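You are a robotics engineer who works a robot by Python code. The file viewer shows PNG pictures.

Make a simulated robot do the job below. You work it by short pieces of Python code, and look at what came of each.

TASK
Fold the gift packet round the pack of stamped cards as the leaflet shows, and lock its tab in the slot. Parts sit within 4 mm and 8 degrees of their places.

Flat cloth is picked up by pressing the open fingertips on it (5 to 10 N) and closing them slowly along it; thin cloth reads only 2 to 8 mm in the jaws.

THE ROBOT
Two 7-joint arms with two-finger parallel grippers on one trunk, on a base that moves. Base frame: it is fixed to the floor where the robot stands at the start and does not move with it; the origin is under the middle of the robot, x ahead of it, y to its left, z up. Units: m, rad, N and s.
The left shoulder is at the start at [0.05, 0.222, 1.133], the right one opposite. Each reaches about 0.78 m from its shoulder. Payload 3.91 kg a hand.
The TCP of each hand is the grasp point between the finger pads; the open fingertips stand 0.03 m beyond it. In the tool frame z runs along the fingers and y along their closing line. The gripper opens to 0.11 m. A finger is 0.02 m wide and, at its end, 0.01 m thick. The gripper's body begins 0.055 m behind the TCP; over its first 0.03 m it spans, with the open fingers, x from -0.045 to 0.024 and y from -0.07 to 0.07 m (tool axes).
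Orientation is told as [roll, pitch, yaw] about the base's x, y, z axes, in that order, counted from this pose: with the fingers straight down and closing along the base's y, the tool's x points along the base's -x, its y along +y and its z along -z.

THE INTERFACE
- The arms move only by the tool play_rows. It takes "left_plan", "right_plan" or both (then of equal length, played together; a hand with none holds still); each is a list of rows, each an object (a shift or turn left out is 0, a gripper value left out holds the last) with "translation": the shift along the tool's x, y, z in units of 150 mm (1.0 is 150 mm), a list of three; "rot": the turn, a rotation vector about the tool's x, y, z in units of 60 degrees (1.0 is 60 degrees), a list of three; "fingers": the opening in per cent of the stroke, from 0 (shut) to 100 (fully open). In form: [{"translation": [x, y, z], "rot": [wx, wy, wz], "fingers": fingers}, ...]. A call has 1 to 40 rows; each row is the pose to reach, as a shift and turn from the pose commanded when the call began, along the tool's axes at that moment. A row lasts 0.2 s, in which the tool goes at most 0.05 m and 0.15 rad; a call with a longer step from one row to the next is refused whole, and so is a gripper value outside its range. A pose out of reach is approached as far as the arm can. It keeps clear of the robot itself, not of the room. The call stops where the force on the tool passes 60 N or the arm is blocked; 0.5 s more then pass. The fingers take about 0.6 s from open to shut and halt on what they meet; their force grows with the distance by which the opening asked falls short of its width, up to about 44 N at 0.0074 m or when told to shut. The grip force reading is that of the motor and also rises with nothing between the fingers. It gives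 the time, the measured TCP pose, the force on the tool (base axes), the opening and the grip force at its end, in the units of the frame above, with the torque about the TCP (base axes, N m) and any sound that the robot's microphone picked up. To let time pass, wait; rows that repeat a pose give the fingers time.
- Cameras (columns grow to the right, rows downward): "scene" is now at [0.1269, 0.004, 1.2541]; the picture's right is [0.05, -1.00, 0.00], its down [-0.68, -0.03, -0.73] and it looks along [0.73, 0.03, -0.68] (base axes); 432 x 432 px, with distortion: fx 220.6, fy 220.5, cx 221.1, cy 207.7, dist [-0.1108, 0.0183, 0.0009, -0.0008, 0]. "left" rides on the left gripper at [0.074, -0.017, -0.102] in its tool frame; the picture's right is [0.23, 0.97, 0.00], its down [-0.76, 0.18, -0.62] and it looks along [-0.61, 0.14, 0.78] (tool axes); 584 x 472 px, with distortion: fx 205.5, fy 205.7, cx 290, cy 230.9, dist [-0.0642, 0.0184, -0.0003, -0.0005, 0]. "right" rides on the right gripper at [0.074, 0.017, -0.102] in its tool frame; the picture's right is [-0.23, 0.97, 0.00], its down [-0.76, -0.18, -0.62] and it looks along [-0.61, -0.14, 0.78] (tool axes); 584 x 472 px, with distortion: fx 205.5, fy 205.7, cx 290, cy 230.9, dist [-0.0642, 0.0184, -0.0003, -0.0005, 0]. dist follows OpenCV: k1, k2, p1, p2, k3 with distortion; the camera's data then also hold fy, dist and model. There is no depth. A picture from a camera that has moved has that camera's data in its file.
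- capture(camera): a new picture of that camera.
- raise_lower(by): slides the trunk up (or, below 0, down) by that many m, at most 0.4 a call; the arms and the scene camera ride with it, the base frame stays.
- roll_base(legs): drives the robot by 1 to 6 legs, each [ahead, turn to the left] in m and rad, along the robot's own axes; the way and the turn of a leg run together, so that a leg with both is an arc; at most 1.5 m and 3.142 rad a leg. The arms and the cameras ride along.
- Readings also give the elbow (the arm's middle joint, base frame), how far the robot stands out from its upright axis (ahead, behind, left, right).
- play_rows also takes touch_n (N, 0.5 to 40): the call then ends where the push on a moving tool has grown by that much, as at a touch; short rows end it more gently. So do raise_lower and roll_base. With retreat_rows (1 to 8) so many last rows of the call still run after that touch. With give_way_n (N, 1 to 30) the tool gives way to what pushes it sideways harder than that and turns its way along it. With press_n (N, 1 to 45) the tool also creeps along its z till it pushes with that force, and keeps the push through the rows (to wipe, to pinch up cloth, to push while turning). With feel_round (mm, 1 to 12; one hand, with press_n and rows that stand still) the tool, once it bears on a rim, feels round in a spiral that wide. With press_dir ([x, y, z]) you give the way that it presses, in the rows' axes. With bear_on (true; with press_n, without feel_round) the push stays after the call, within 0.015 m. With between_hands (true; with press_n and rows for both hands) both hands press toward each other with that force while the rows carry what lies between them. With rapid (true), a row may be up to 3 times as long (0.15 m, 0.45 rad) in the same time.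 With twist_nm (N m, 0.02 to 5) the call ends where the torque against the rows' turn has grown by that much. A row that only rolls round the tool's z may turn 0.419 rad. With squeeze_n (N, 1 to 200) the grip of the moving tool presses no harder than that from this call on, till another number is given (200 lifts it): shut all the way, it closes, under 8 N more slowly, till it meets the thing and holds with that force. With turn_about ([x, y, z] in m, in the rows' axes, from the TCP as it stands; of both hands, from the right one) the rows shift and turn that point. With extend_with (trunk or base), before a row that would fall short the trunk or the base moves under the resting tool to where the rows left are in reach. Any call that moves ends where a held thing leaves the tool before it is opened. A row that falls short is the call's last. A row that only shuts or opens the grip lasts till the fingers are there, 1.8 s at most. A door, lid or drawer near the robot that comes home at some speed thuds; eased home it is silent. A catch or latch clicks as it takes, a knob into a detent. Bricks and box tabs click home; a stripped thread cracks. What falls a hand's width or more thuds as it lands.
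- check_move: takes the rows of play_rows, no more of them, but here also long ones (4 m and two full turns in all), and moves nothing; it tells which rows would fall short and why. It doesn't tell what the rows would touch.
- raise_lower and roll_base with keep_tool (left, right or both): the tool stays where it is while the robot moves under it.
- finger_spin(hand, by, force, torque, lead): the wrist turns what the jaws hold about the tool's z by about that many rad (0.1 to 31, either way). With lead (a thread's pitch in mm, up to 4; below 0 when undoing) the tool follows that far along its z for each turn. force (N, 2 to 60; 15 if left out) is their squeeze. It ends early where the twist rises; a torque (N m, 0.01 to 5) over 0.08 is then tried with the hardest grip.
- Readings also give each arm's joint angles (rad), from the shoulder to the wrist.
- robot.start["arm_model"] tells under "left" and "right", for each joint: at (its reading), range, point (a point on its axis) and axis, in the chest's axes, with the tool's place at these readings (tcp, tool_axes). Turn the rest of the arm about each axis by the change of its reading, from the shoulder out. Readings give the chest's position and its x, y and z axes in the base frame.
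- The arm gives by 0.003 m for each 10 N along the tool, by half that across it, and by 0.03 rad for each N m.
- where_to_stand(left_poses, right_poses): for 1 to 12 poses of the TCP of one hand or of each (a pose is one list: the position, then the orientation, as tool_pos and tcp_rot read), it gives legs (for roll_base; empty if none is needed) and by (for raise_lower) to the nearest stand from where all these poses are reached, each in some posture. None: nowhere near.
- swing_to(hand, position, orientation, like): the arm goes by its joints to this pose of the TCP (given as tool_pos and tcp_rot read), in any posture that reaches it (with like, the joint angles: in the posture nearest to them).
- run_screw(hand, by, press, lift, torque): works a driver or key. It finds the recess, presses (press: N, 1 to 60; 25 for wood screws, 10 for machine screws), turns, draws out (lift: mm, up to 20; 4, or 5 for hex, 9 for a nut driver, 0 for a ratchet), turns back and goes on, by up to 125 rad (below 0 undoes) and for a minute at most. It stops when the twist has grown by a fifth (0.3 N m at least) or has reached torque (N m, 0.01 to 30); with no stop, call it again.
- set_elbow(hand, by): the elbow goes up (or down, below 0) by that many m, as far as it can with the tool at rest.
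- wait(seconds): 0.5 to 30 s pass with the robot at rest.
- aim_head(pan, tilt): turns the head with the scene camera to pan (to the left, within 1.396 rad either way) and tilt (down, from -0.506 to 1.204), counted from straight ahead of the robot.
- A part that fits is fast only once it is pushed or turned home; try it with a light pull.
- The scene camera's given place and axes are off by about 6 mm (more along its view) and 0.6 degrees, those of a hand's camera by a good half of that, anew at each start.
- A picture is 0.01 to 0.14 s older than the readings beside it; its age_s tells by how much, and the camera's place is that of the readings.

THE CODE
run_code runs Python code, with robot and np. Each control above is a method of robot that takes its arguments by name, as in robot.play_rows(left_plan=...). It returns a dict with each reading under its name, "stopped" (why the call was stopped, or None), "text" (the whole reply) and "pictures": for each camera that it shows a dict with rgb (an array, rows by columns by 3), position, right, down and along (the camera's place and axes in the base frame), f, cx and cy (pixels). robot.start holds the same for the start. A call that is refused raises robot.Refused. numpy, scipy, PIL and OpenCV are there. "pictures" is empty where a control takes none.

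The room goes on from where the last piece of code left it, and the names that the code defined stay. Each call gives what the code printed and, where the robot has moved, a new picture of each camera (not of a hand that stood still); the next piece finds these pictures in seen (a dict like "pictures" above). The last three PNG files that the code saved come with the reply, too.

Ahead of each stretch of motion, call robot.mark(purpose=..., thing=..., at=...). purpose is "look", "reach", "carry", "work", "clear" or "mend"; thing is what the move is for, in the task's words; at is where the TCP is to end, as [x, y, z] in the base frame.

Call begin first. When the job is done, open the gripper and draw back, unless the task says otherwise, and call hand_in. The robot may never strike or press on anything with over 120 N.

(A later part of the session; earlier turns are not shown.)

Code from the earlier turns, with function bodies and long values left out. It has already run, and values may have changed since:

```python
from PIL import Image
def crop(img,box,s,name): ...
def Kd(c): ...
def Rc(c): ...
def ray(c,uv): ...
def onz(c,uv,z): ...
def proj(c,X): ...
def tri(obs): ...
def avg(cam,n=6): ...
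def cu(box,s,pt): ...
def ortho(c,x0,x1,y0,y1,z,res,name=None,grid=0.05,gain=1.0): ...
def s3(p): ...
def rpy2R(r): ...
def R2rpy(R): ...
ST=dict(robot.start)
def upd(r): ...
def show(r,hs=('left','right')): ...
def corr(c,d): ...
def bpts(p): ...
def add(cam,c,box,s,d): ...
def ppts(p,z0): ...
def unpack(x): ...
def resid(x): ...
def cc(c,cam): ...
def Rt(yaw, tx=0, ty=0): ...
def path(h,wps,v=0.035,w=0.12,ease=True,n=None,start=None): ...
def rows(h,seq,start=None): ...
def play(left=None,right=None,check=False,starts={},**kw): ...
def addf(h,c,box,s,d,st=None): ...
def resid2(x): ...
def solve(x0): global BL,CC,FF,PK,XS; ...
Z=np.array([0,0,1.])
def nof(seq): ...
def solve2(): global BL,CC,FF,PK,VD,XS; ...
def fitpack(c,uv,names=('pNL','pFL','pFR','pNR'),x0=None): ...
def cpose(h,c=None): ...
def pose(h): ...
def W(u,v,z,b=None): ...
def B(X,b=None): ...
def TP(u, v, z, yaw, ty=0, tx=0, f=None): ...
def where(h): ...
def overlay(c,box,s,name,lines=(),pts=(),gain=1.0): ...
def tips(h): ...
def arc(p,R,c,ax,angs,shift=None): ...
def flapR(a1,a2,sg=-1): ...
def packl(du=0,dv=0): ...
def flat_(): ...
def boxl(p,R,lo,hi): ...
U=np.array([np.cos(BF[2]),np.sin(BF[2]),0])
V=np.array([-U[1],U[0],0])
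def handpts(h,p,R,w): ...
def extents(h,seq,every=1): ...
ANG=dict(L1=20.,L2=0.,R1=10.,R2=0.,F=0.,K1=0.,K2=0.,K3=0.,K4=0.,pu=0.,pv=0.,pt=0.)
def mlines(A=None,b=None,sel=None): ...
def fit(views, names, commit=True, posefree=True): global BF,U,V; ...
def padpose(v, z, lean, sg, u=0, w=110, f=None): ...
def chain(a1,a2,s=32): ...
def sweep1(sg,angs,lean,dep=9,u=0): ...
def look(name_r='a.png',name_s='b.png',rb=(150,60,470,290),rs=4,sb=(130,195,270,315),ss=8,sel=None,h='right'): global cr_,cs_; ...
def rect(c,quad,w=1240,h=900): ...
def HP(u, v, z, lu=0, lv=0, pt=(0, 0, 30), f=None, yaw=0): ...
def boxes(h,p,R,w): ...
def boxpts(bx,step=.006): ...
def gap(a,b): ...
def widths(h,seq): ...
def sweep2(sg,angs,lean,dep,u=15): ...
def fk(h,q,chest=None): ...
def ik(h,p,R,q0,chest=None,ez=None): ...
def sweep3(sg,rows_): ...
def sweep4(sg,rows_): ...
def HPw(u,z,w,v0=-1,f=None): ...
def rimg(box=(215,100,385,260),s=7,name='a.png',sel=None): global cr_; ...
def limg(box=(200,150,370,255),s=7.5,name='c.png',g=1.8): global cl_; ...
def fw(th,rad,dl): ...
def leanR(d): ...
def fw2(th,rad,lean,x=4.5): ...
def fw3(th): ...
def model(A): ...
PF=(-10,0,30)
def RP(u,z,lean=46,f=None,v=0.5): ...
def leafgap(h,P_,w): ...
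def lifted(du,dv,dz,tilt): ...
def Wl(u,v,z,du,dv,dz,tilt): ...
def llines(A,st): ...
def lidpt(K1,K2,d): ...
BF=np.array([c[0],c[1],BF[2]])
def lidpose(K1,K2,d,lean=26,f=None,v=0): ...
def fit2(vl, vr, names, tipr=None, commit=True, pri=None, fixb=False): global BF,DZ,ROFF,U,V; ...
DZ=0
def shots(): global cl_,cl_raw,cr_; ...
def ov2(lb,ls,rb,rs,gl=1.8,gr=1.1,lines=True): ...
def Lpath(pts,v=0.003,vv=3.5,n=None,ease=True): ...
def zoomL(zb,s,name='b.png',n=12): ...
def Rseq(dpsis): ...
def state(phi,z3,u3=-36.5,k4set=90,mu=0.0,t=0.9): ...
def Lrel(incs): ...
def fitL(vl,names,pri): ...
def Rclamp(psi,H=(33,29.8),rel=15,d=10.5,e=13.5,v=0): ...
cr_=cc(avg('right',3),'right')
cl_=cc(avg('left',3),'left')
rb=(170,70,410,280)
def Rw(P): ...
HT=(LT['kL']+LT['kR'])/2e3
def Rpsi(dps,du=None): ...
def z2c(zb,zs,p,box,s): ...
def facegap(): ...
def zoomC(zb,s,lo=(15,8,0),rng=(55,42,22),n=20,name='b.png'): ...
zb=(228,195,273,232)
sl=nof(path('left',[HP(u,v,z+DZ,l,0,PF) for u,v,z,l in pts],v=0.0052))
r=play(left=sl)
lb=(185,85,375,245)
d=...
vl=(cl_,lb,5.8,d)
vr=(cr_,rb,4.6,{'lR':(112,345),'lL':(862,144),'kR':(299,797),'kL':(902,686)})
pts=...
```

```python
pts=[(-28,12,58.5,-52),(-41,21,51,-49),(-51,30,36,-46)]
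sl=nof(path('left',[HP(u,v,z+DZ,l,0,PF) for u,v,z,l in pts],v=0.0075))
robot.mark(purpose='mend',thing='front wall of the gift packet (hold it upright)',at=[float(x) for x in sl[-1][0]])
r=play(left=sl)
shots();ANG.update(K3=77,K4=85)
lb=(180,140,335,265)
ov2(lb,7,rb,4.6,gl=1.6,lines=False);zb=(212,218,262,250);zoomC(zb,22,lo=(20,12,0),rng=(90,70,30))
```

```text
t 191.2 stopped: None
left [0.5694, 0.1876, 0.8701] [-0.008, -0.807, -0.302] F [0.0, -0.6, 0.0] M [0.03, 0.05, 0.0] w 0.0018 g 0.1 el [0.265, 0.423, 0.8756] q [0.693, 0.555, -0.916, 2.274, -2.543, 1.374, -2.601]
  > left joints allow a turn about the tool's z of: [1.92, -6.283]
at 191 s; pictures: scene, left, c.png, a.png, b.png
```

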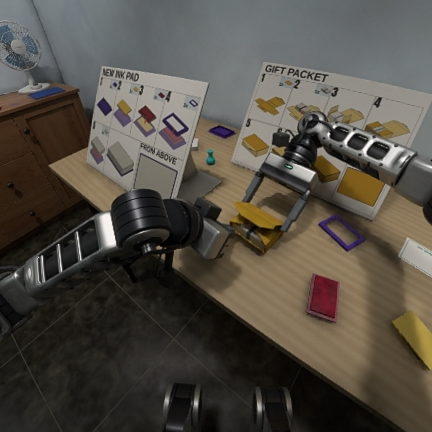

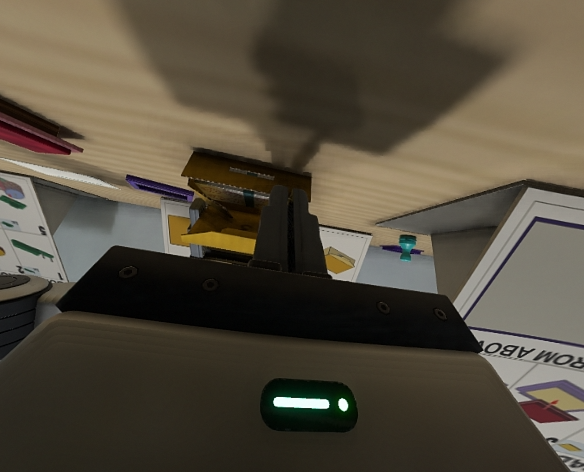

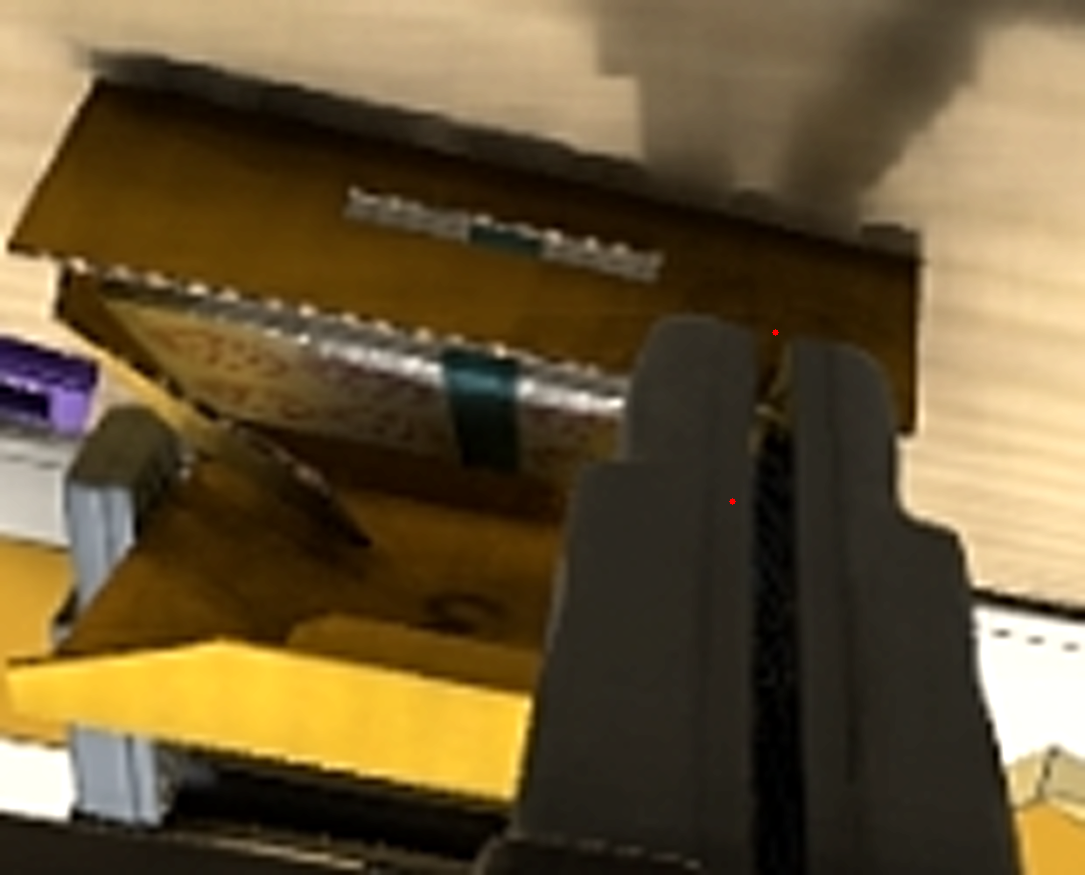

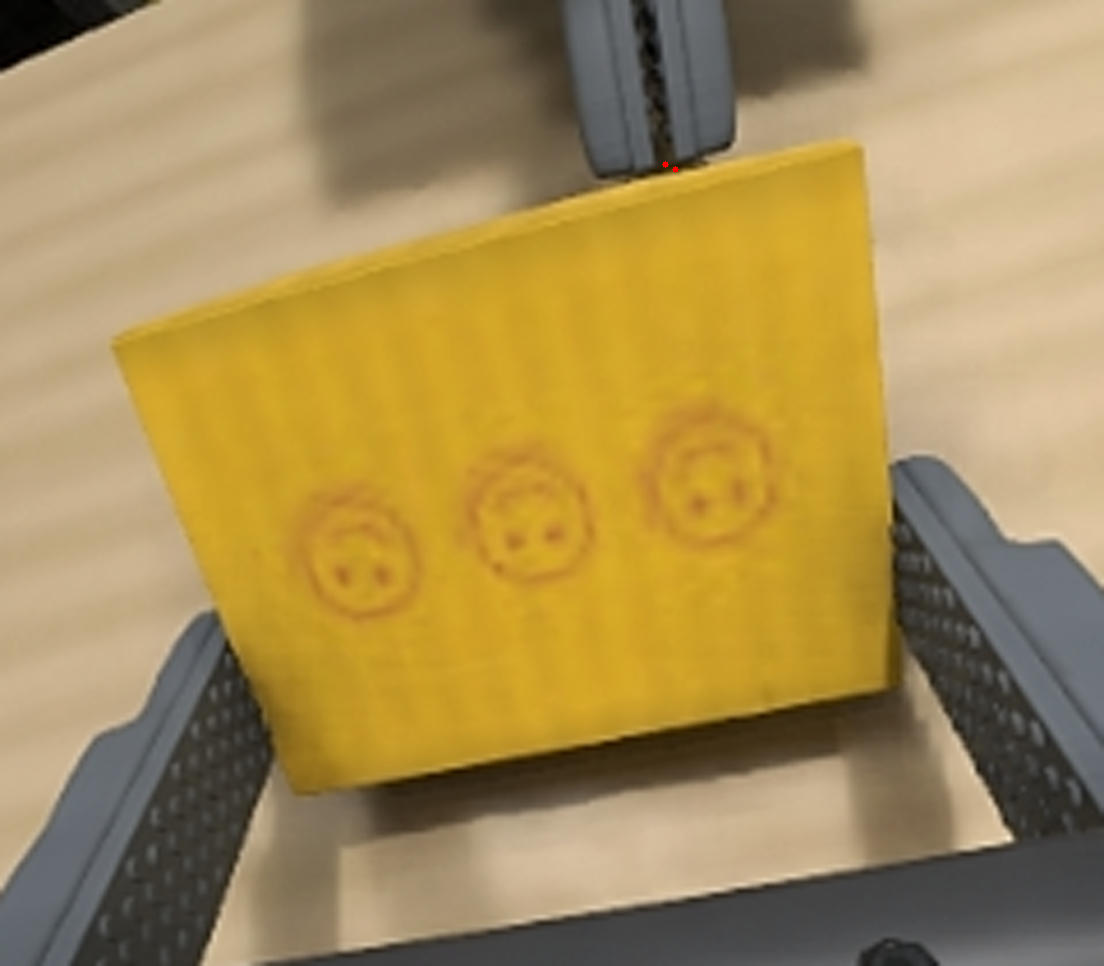

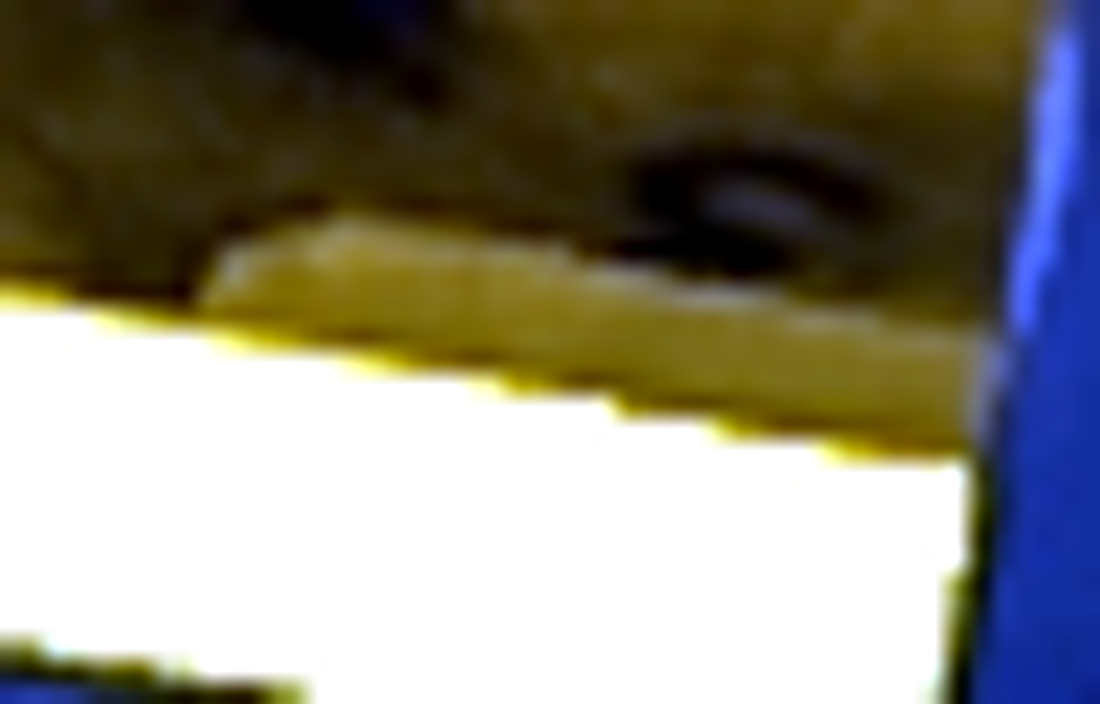

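```python
d={'eR':(98,79),'eL':(920,259),'fR':(5,249),'fL':(915,435),'s0R':(350,187),'s1R':(344,213),'s0L':(662,254),'s1L':(657,281),'wNR':(56,314),'mR':(7,663),'lR':(14,711),'nR':(221,640)}
for k,p in{'oR':(190,322),'xR':(222,250),'yR':(335,212)}.items(): d[k]=z2c(zb,22,p,lb,7)
vl=(cl_,lb,7,d)
vr=(cr_,rb,4.6,{'lR':(112,345),'lL':(862,146),'kR':(299,797),'kL':(902,686),'nR':(318,266),'nL':(645,176)})
s=fit2(vl,vr,['F','K1','K2','K3','K4'],pri={'K1':1.5,'K2':1.5,'F':3})
print('phi',ANG['K1']+ANG['K2']+ANG['K3']-180,'psi',180-ANG['K1']-ANG['K2'])
for K1 in(90,92,93.6):
    for psi in(16,14,12,10,8):
        D=model(dict(ANG,K1=K1,K2=180-psi-K1));print(K1,psi,np.round(D['nL'],1)[[0,2]],np.round(D['yL'],1)[[0,2]],end=' | ')
    print()
```

```text
shift [-1.  0.  0.] sd [0.4 0.3] dz -0.9+-0.2 turn 0.1 {'F': '65.0+-0.7', 'K1': '78.6+-0.9', 'K2': '64.7+-0.9', 'K3': '78.6+-0.9', 'K4': '86.0+-4.6'} roff [-0.3  1.1  1.6  0.4 -0.3 -0.2] w 4.0 rms 1.37
{'kL': [40.3, 29.2], 'lL': [-15.4, 70.7], 'nL': [-28.2, 59.1], 'yL': [-23.9, 53.5], 'fL': [-45.8, 24.7], 's0L': [-38.0, 8.0], 's1L': [-39.6, 11.6]}
PF in packet frame [-47.2  29.4  36.2]
phi 41.956967261132604 psi 36.689430078691615
90 16 [-40.2  33.6] [-34.1  29.9] | 90 14 [-40.2  31. ] [-34.1  27.5] | 90 12 [-40.2  28.3] [-33.9  25.1] | 90 10 [-40.1  25.7] [-33.7  22.7] | 90 8 [-40.   23.1] [-33.4  20.3] | 
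92 16 [-41.2  33.5] [-35.1  29.8] | 92 14 [-41.3  30.9] [-35.1  27.5] | 92 12 [-41.3  28.3] [-35.   25.1] | 92 10 [-41.2  25.7] [-34.8  22.7] | 92 8 [-41.   23.1] [-34.5  20.3] | 
93.6 16 [-42.   33.5] [-35.9  29.8] | 93.6 14 [-42.1  30.9] [-35.9  27.4] | 93.6 12 [-42.1  28.3] [-35.8  25. ] | 93.6 10 [-42.   25.7] [-35.6  22.6] | 93.6 8 [-41.8  23.1] [-35.3  20.3] |
at 191 s; pictures: none, as the robot has not moved
```

```python
pts=[(-52,36,26,-45),(-47,39,19.5,-45),(-38,39,17.8,-45),(-26.0,39,17.5,-45)]
sl=nof(path('left',[HP(u,v,z+DZ,l,0,PF) for u,v,z,l in pts],v=0.0045))
N=len(sl);sp=np.ones(N);sp[0]=sp[-1]=.35;sp[1]=sp[-2]=.75;S_=np.cumsum(sp)/sp.sum()
sr=[(p+Z*0.0004*s,R,None) for (p,R,f),s in zip(Rpsi(-18.5*S_),S_)]
for (p,R,f) in sl:print((B(p+R@np.array(PF)/1e3)[0]-[0,0,DZ]).round(1),end=' ')
play(left=sl,right=sr,check=True);print(gap(sl[-1][:2]+(.002,),sr[-1][:2]+(.096,)))
robot.mark(purpose='mend',thing='front wall of the gift packet (hold it upright)',at=[float(x) for x in sl[-1][0]])
r=play(left=sl,right=sr)
for h in('left','right'):F=np.array(r[h+'_contact_force']);print(h,round(F@U,1),round(F@V,1),F[2])
c=W(7.3,0,0);BF=np.array([c[0],c[1],BF[2]]);ANG.update(K1=93,K2=68.8,F=91)
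shots();lb=(150,150,320,260)
ov2(lb,6.5,rb,4.6,gl=1.8,lines=False)
cs=cc(avg('scene',8),'scene');overlay(cs,(225,190,295,255),13,'b.png',[],[],1.4)
```

```text
[-48.3  30.3  35. ] [-50.1  32.3  32.4] [-51.4  34.6  29. ] [-52.   36.1  25.7] [-50.2  37.6  22.1] [-47.   39.   19.5] [-43.2  39.3  18.4] [-38.9  39.   17.9] [-34.7  39.   17.7] [-30.6  39.   17.5] [-27.5  39.   17.5] [-26.   39.   17.5] every row is in reach
(37, 0)
t 194.1 stopped: None
left [0.5913, 0.1908, 0.8503] [0.0, -0.787, -0.301] F [-0.3, 0.5, -0.7] M [0.02, 0.0, -0.01] w 0.0018 g 0.1 el [0.2743, 0.4168, 0.8749] q [0.698, 0.529, -0.951, 2.164, -2.562, 1.312, -2.634]
right [0.6641, 0.1269, 0.8706] [0.001, 0.516, -0.307] F [0.5, -0.7, 0.5] M [-0.05, -0.03, -0.03] w 0.095 g 16.8 el [0.6403, -0.1699, 1.0464] q [1.487, 0.422, -1.545, 1.244, -1.124, 1.555, -1.609]
  > left joints allow a turn about the tool's z of: [1.92, -6.283]
  > right joints allow a turn about the tool's z of: [5.061, -1.396]
left -0.4 0.4 -0.7
right 0.7 -0.5 0.5
at 194 s; pictures: scene, right, left, c.png, a.png, b.png
```

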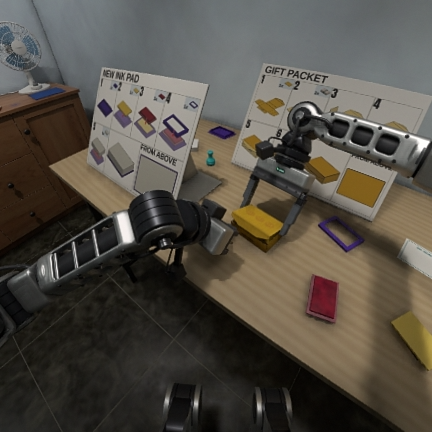

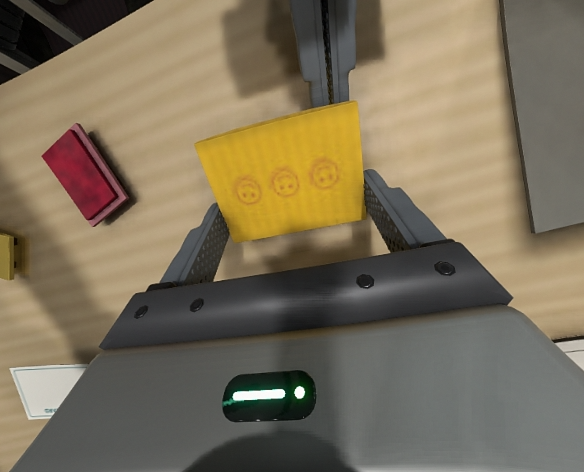

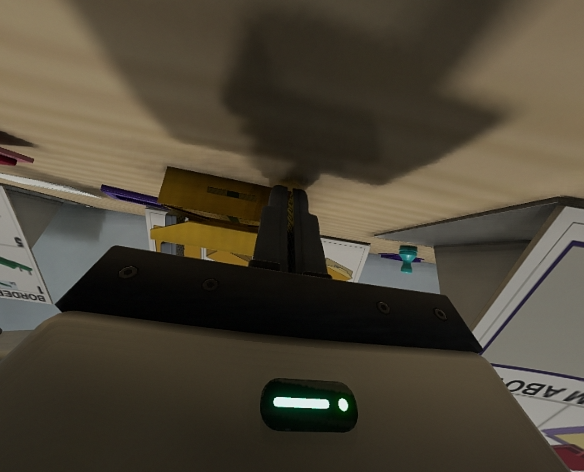

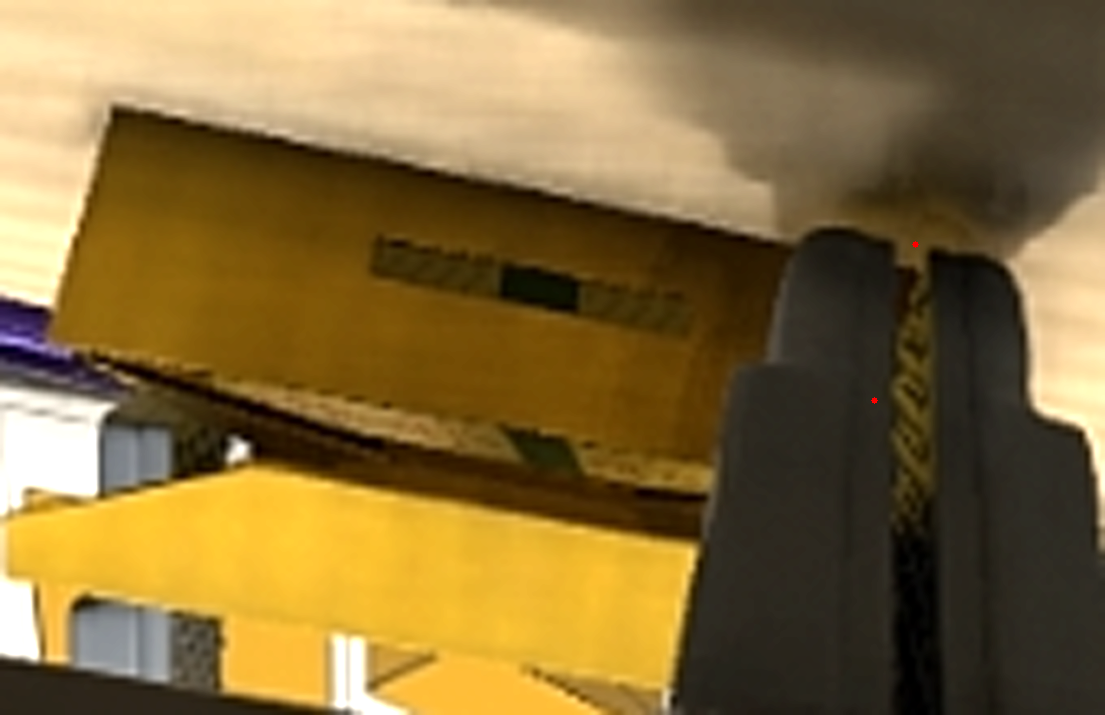

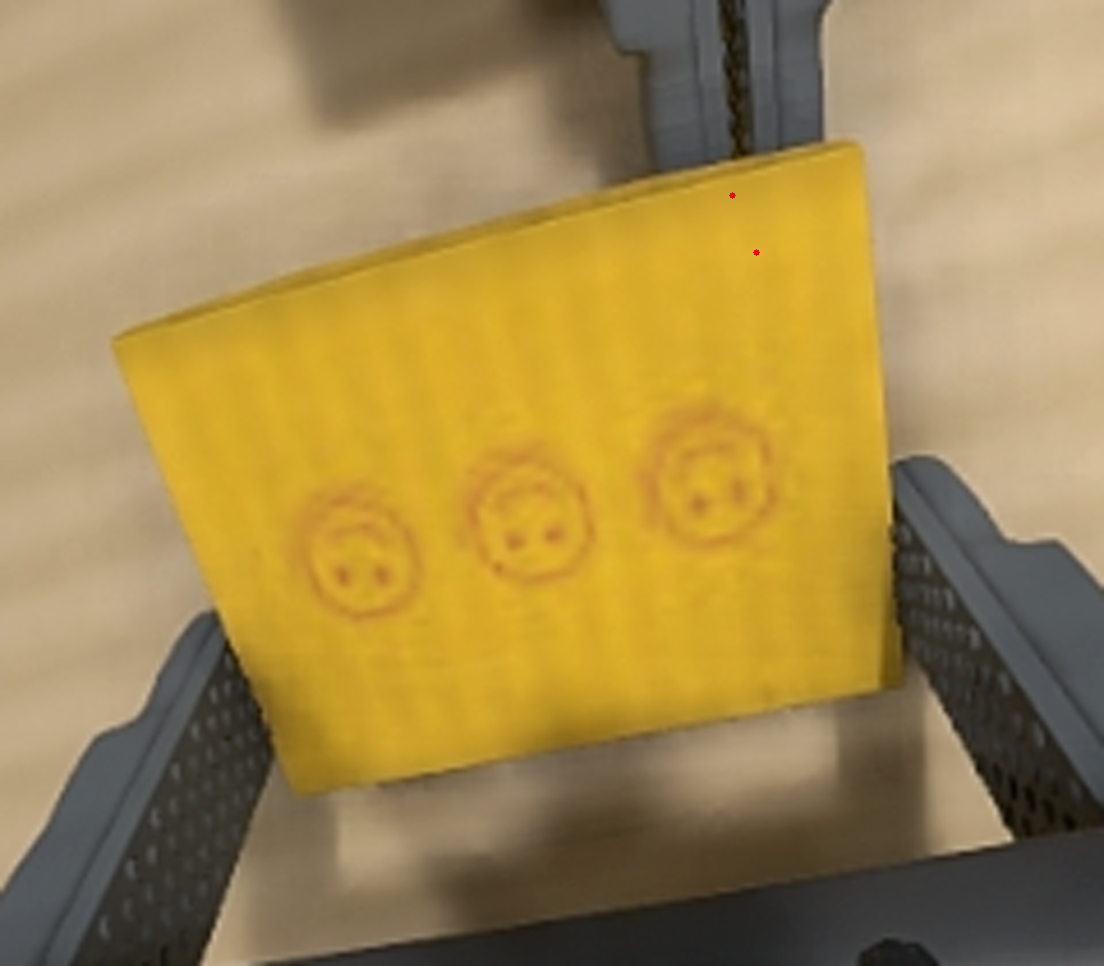

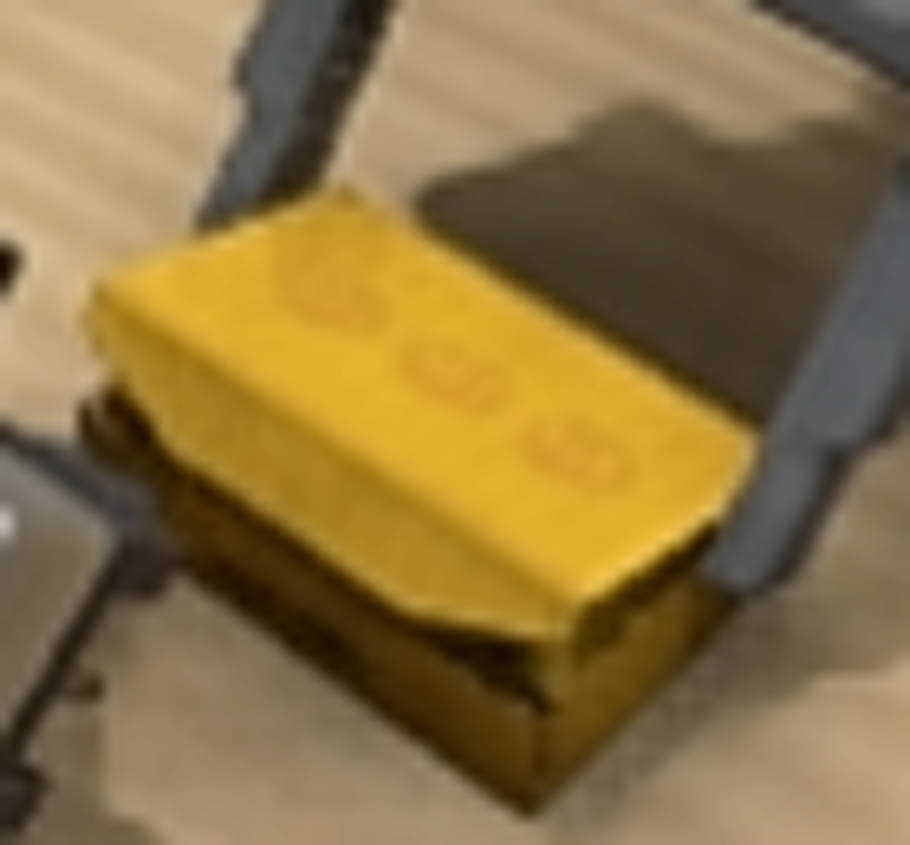

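```python
d={'eR':(112,105),'fR':(47,345),'s0R':(376,236),'s1R':(370,272),'s0L':(692,298),'s1L':(687,335),'mR':(10,520),'lR':(4,575),'nR':(248,463)}
vl=(cl_,lb,6.5,d)
vr=(cr_,rb,4.6,{'lR':(112,345),'lL':(862,146),'kR':(299,797),'kL':(902,686),'nR':(318,266),'nL':(645,176)})
s=fit2(vl,vr,['F','K1','K2','K3'],pri={'K3':1})
print('phi',ANG['K1']+ANG['K2']+ANG['K3']-180,'psi',180-ANG['K1']-ANG['K2'])
ov2(lb,6.5,rb,4.6,gl=1.8)
prq,Rrq=pose('right');print('hinge by right hand',B(prq+Rrq@HT))
```

```text
shift [-0.5 -0.5  0. ] sd [0.8 0.6] dz 0.4+-0.2 turn -0.4 {'F': '90.3+-1.9', 'K1': '87.7+-1.9', 'K2': '74.1+-2.0', 'K3': '78.6+-0.6'} roff [-3.1  2.5  0.1  0.5 -0.3 -0.1] w 4.0 rms 1.47
{'kL': [35.7, 29.8], 'lL': [-30.3, 51.5], 'nL': [-38.8, 36.4], 'yL': [-32.9, 32.5], 'fL': [-34.4, 27.2], 's0L': [-34.5, 8.8], 's1L': [-34.4, 12.7]}
PF in packet frame [-34.6  39.4  16.2]
phi 60.41570814799121 psi 18.198151252548072
hinge by right hand [[31.8668  1.591  30.4069]]
at 194 s; pictures: c.png, a.png
```

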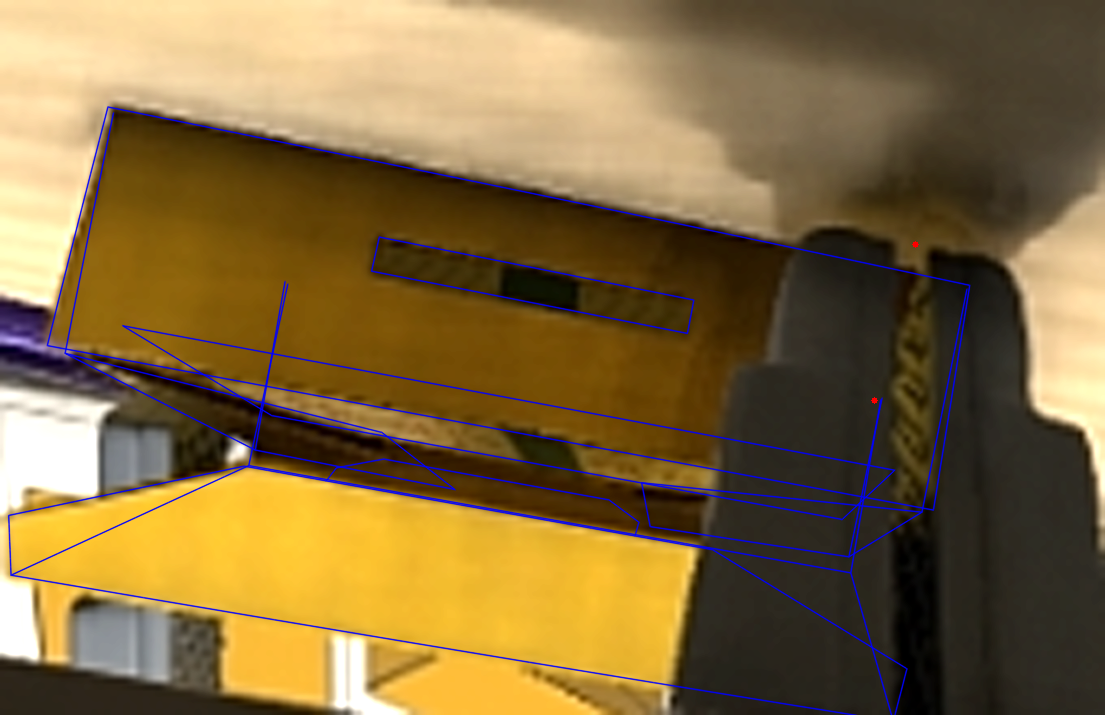

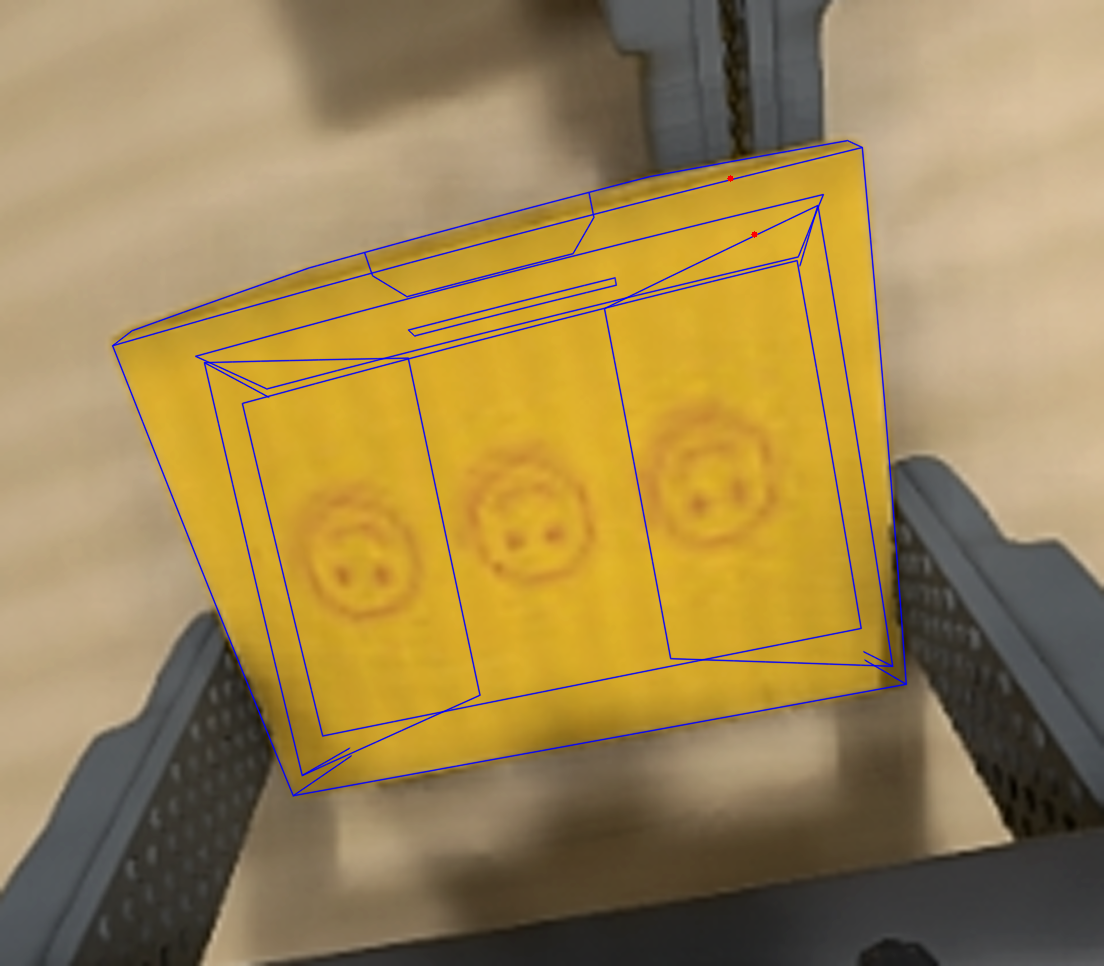

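```python
sl=Lrel([(0.7*i,0.1*min(i,6)) for i in range(1,11)])
p0=pose('left')[0]
robot.mark(purpose='mend',thing='front wall of the gift packet (hold it upright)',at=[float(x) for x in sl[5][0]])
r=play(left=sl,touch_n=3.5)
for h in('left','right'):F=np.array(r[h+'_contact_force']);print(h,round(F@U,1),round(F@V,1),F[2])
adv=(pose('left')[0]-p0)@U*1e3;print('advance',adv)
shots();lb=(140,150,310,260)
ov2(lb,6.5,rb,4.6,gl=1.8,lines=False)
```

```text
t 196.3 stopped: stopped in row 8 (left hand): the force on the tool changed by as much as was asked; the commanded pose now lies on the row's line, as far along as the tool got
left [0.5954, 0.1906, 0.8514] [0.0, -0.787, -0.301] F [-1.7, 0.0, 0.4] M [-0.02, 0.0, 0.05] w 0.0018 g 0.1 el [0.2799, 0.4282, 0.8811] q [0.752, 0.543, -0.993, 2.157, -2.541, 1.299, -2.597]
  > left joints allow a turn about the tool's z of: [1.92, -6.283]
  > stopped in row 8 (left hand): the force on the tool changed by as much as was asked; the commanded pose now lies on the row's line, as far along as the tool got
left -1.6 -0.5 0.4
right 0.5 0.3 0.3
advance 2.559495640169067
at 196 s; pictures: scene, left, c.png, a.png
```

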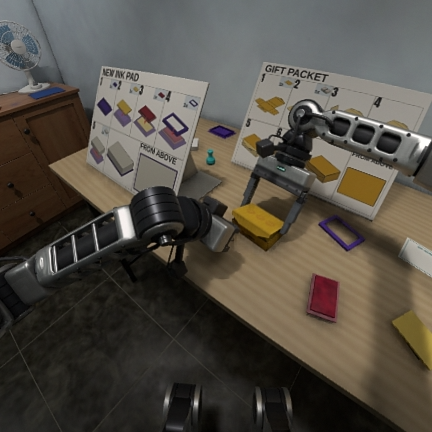

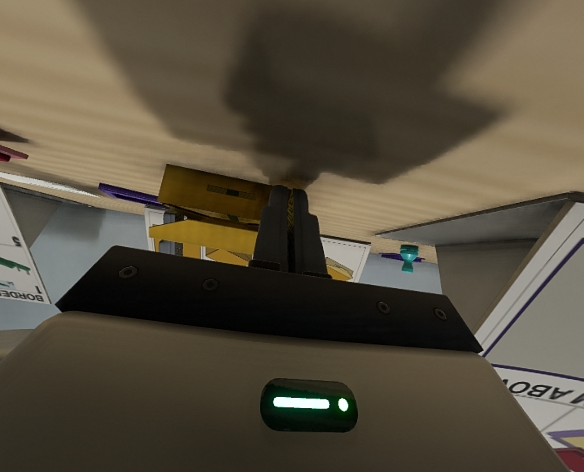

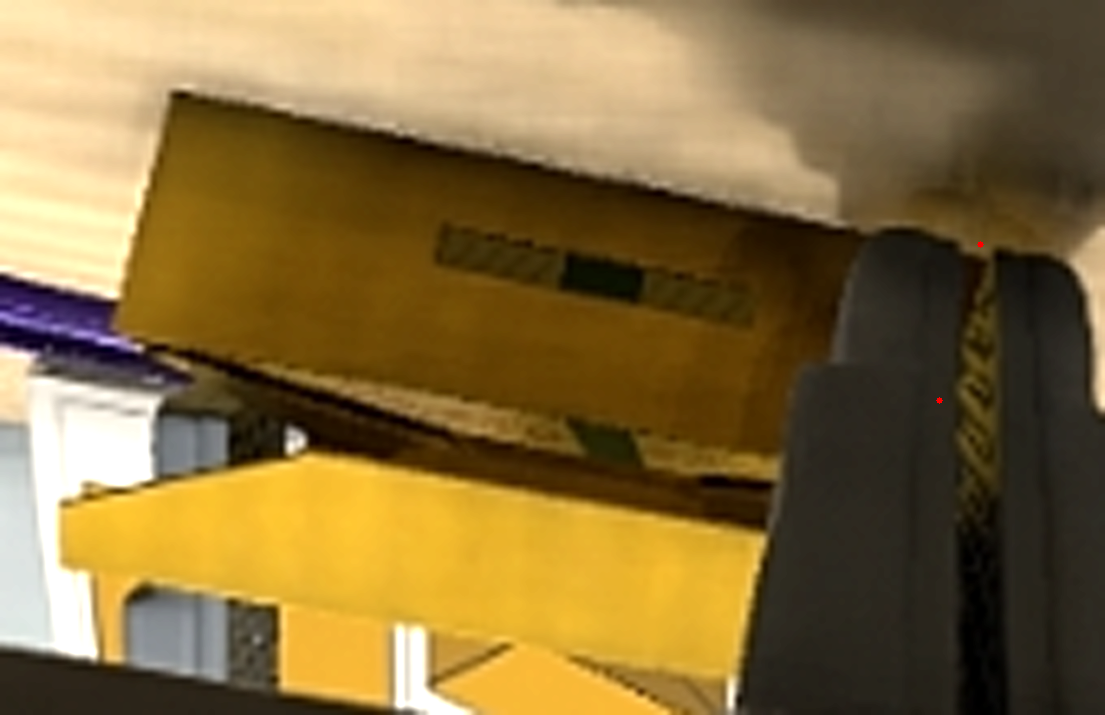

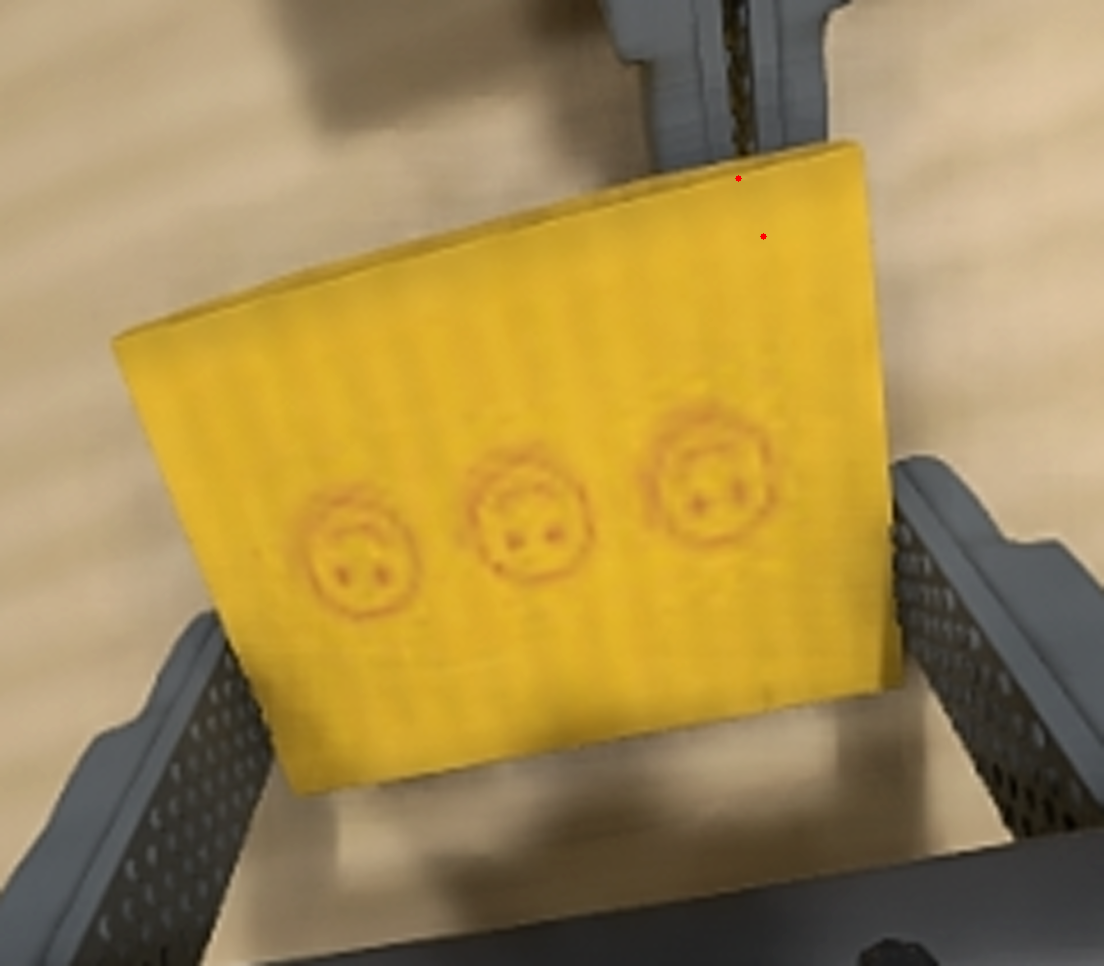

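```python
d={'eR':(171,90),'fR':(111,333),'s0R':(440,225),'s1R':(434,262),'s0L':(757,290),'s1L':(751,327),'mR':(60,504),'lR':(61,566),'nR':(306,450)}
vl=(cl_,lb,6.5,d)
s=fit2(vl,vr,['F','K1','K2','K3'],pri={'K3':1})
print('phi',ANG['K1']+ANG['K2']+ANG['K3']-180,'psi',180-ANG['K1']-ANG['K2'])
for psi in(16,14,12,10,8):
    D=model(dict(ANG,K2=180-psi-ANG['K1']));print(psi,np.round(D['nL'],1)[[0,2]],np.round(D['yL'],1)[[0,2]],end=' | ')
ov2(lb,6.5,rb,4.6,gl=1.8)
cs=cc(avg('scene',8),'scene');overlay(cs,(225,190,295,255),13,'b.png',[],[],1.6)
```

```text
shift [1.8 0.7 0. ] sd [0.9 0.6] dz 0.8+-0.2 turn -0.5 {'F': '92.2+-2.1', 'K1': '91.0+-1.8', 'K2': '70.8+-1.9', 'K3': '78.6+-0.6'} roff [-3.4  1.8 -0.3  0.6 -0.4  0.6] w 4.0 rms 1.40
{'kL': [34.0, 29.8], 'lL': [-31.9, 51.5], 'nL': [-40.5, 36.5], 'yL': [-34.6, 32.6], 'fL': [-33.5, 27.2], 's0L': [-34.2, 8.8], 's1L': [-34.0, 12.7]}
PF in packet frame [-34.2  39.6  17.2]
phi 60.36845576531485 psi 18.25384139528454
16 [-40.7  33.6] [-34.6  29.9] | 14 [-40.8  31. ] [-34.6  27.5] | 12 [-40.7  28.3] [-34.4  25.1] | 10 [-40.7  25.7] [-34.2  22.7] | 8 [-40.5  23.1] [-34.   20.3] |
at 196 s; pictures: c.png, a.png, b.png
```

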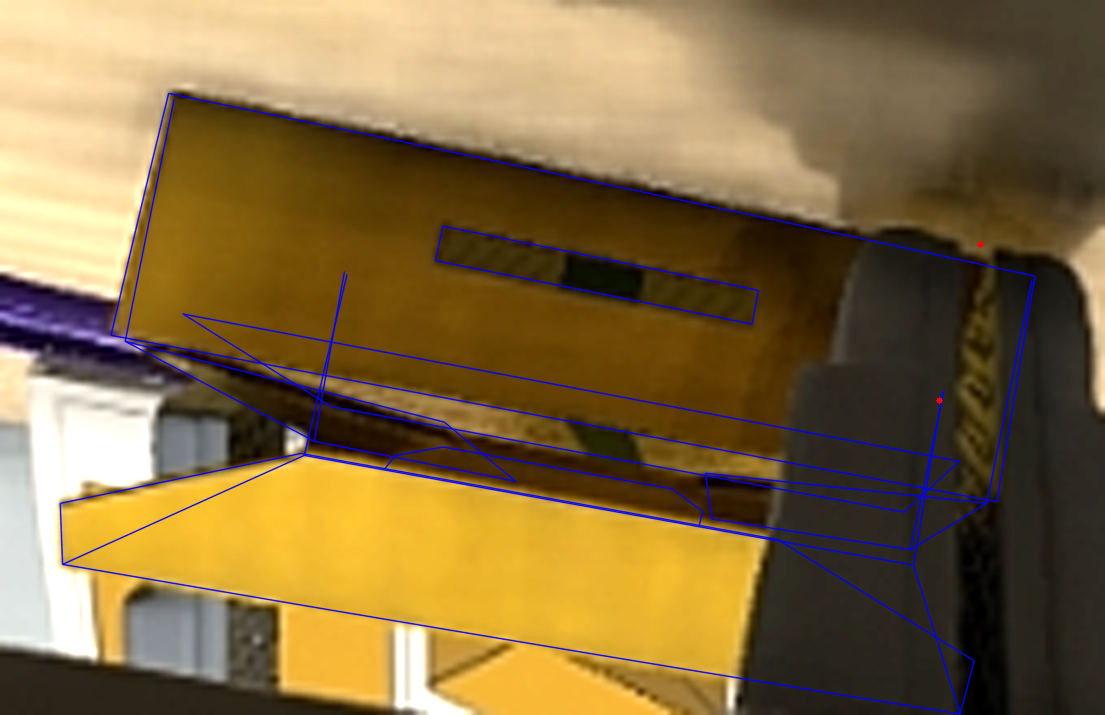

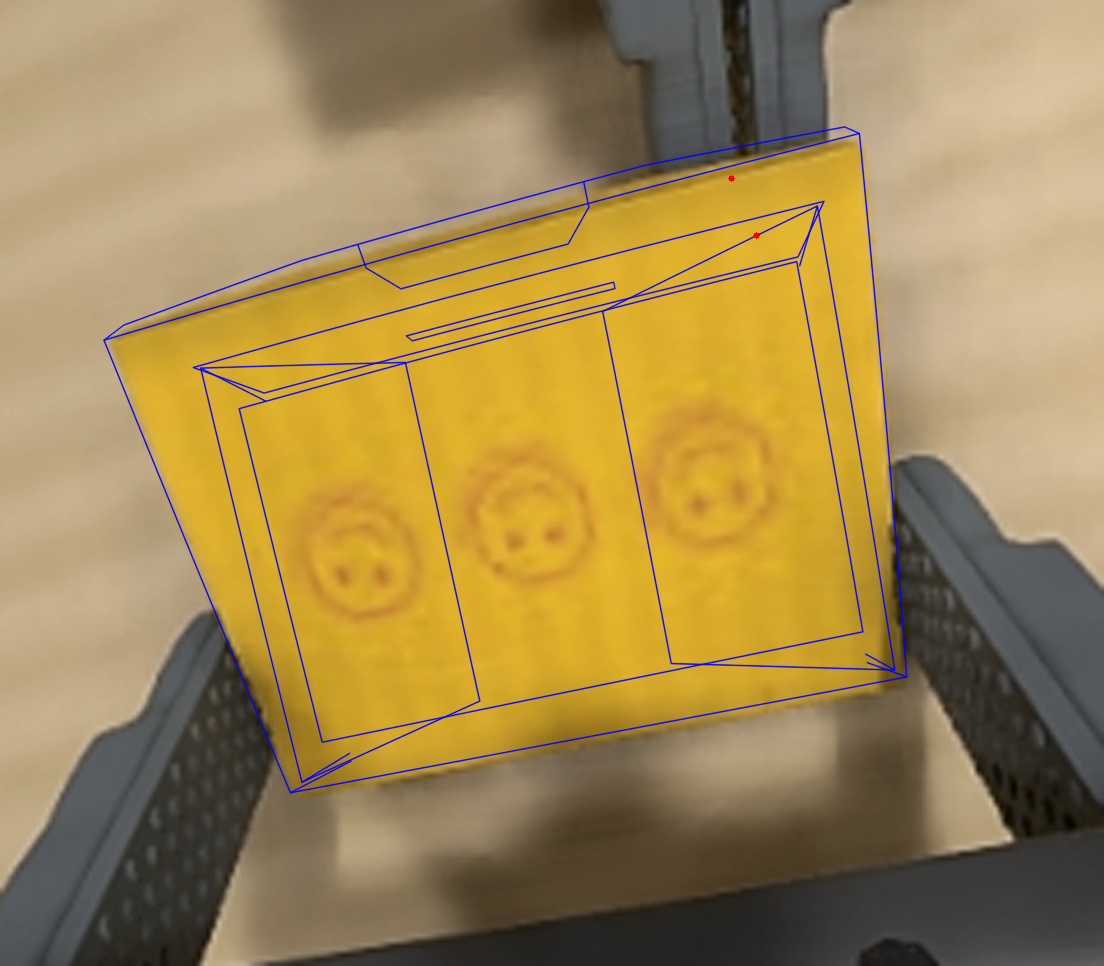

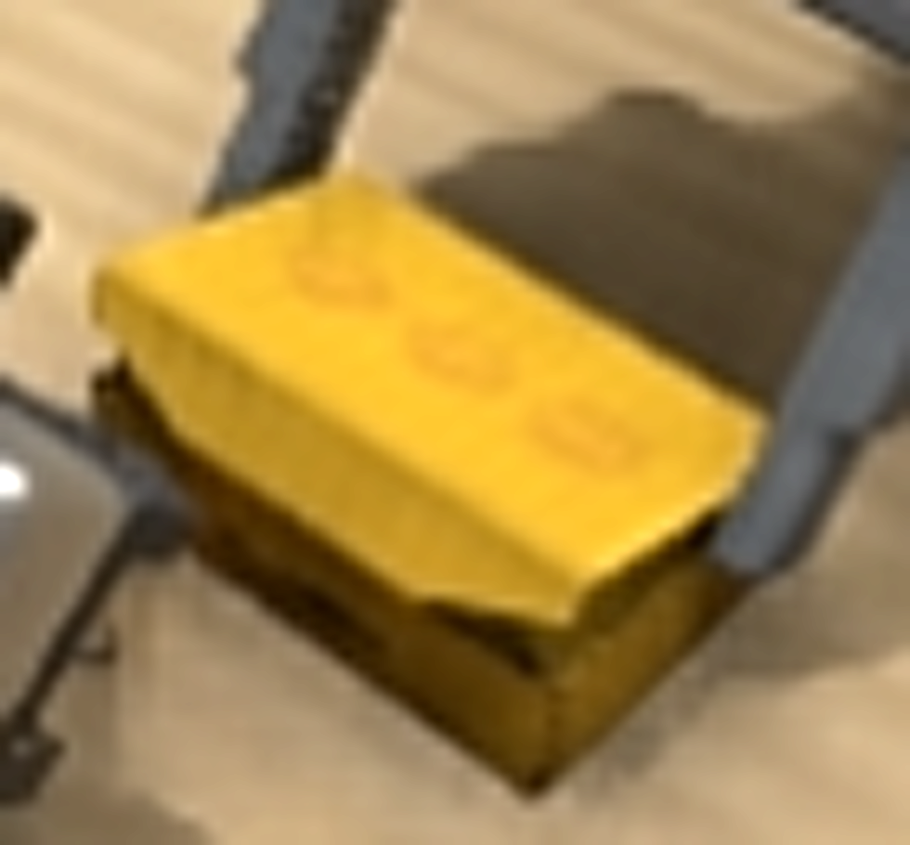

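```python
import inspect
shots()
lb=(140,150,310,260);rb=(170,70,410,280)
ov2(lb,6.5,rb,4.6,lines=False)
c=avg('scene',4);Image.fromarray(c['rgb']).resize((864,864),Image.BICUBIC).save('b.png')
where('left');where('right')
D=model(ANG)
for k in D: print(k,np.round(D[k],1),end='; ')
print(ST['left_contact_force'],ST['right_contact_force'])
```

```text
left tip [-41.2  39.5  10.8] x [-0.706 -0.013 -0.708] y [-0.018  1.    -0.   ] z [ 0.708  0.013 -0.706]
right tip [ 8.2  0.8 25.1] x [-0.872 -0.005  0.489] y [-0.006  1.    -0.001] z [-0.489 -0.003 -0.872]
bNL [-33.   48.    0.5]; wNL [-33.   47.   27.5]; tNL [-25.6  15.   29. ]; bFL [33.  48.   0.5]; wFL [33.  47.  27.5]; tFL [25.6 15.  29. ]; eL [-34.5  48.    0.5]; fL [-33.5  48.   27.2]; s0L [-34.2  17.3   8.8]; s1L [-34.   17.3  12.7]; hL [34.5 48.   0.5]; kL [34.  48.  29.8]; lL [-31.9  48.   51.5]; mL [-35.4  48.   45.4]; nL [-40.5  24.3  36.5]; oL [-40.5  16.   36.5]; xL [-37.8  16.   34.7]; yL [-34.6  12.2  32.6]; pNL [-27.8  43.8  22.4]; qNL [-27.8  43.8   0.6]; pFL [27.  44.2 22.4]; qFL [27.  44.2  0.6]; bNR [-33.  -48.    0.5]; wNR [-33.  -46.7  27.5]; tNR [-25.6 -14.7  28.7]; bFR [ 33.  -48.    0.5]; wFR [ 33.  -46.7  27.5]; tFR [ 25.6 -14.7  28.7]; eR [-34.5 -48.    0.5]; fR [-33.5 -48.   27.2]; s0R [-34.2 -17.3   8.8]; s1R [-34.  -17.3  12.7]; hR [ 34.5 -48.    0.5]; kR [ 34.  -48.   29.8]; lR [-31.9 -48.   51.5]; mR [-35.4 -48.   45.4]; nR [-40.5 -24.3  36.5]; oR [-40.5 -16.   36.5]; xR [-37.8 -16.   34.7]; yR [-34.6 -12.2  32.6]; pNR [-27.  -44.2  22.4]; qNR [-27.  -44.2   0.6]; pFR [ 27.8 -43.8  22.4]; qFR [ 27.8 -43.8   0.6]; gNL [-27.6   4.   22.8]; jNL [-27.6   4.    0.8]; gFL [27.6  4.4 22.8]; jFL [27.6  4.4  0.8]; gNR [-27.6  -4.4  22.8]; jNR [-27.6  -4.4   0.8]; gFR [27.6 -4.  22.8]; jFR [27.6 -4.   0.8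]; [-1.7, 0.0, 0.4] [0.6, 0.1, 0.3]
at 196 s; pictures: c.png, a.png, b.png
```

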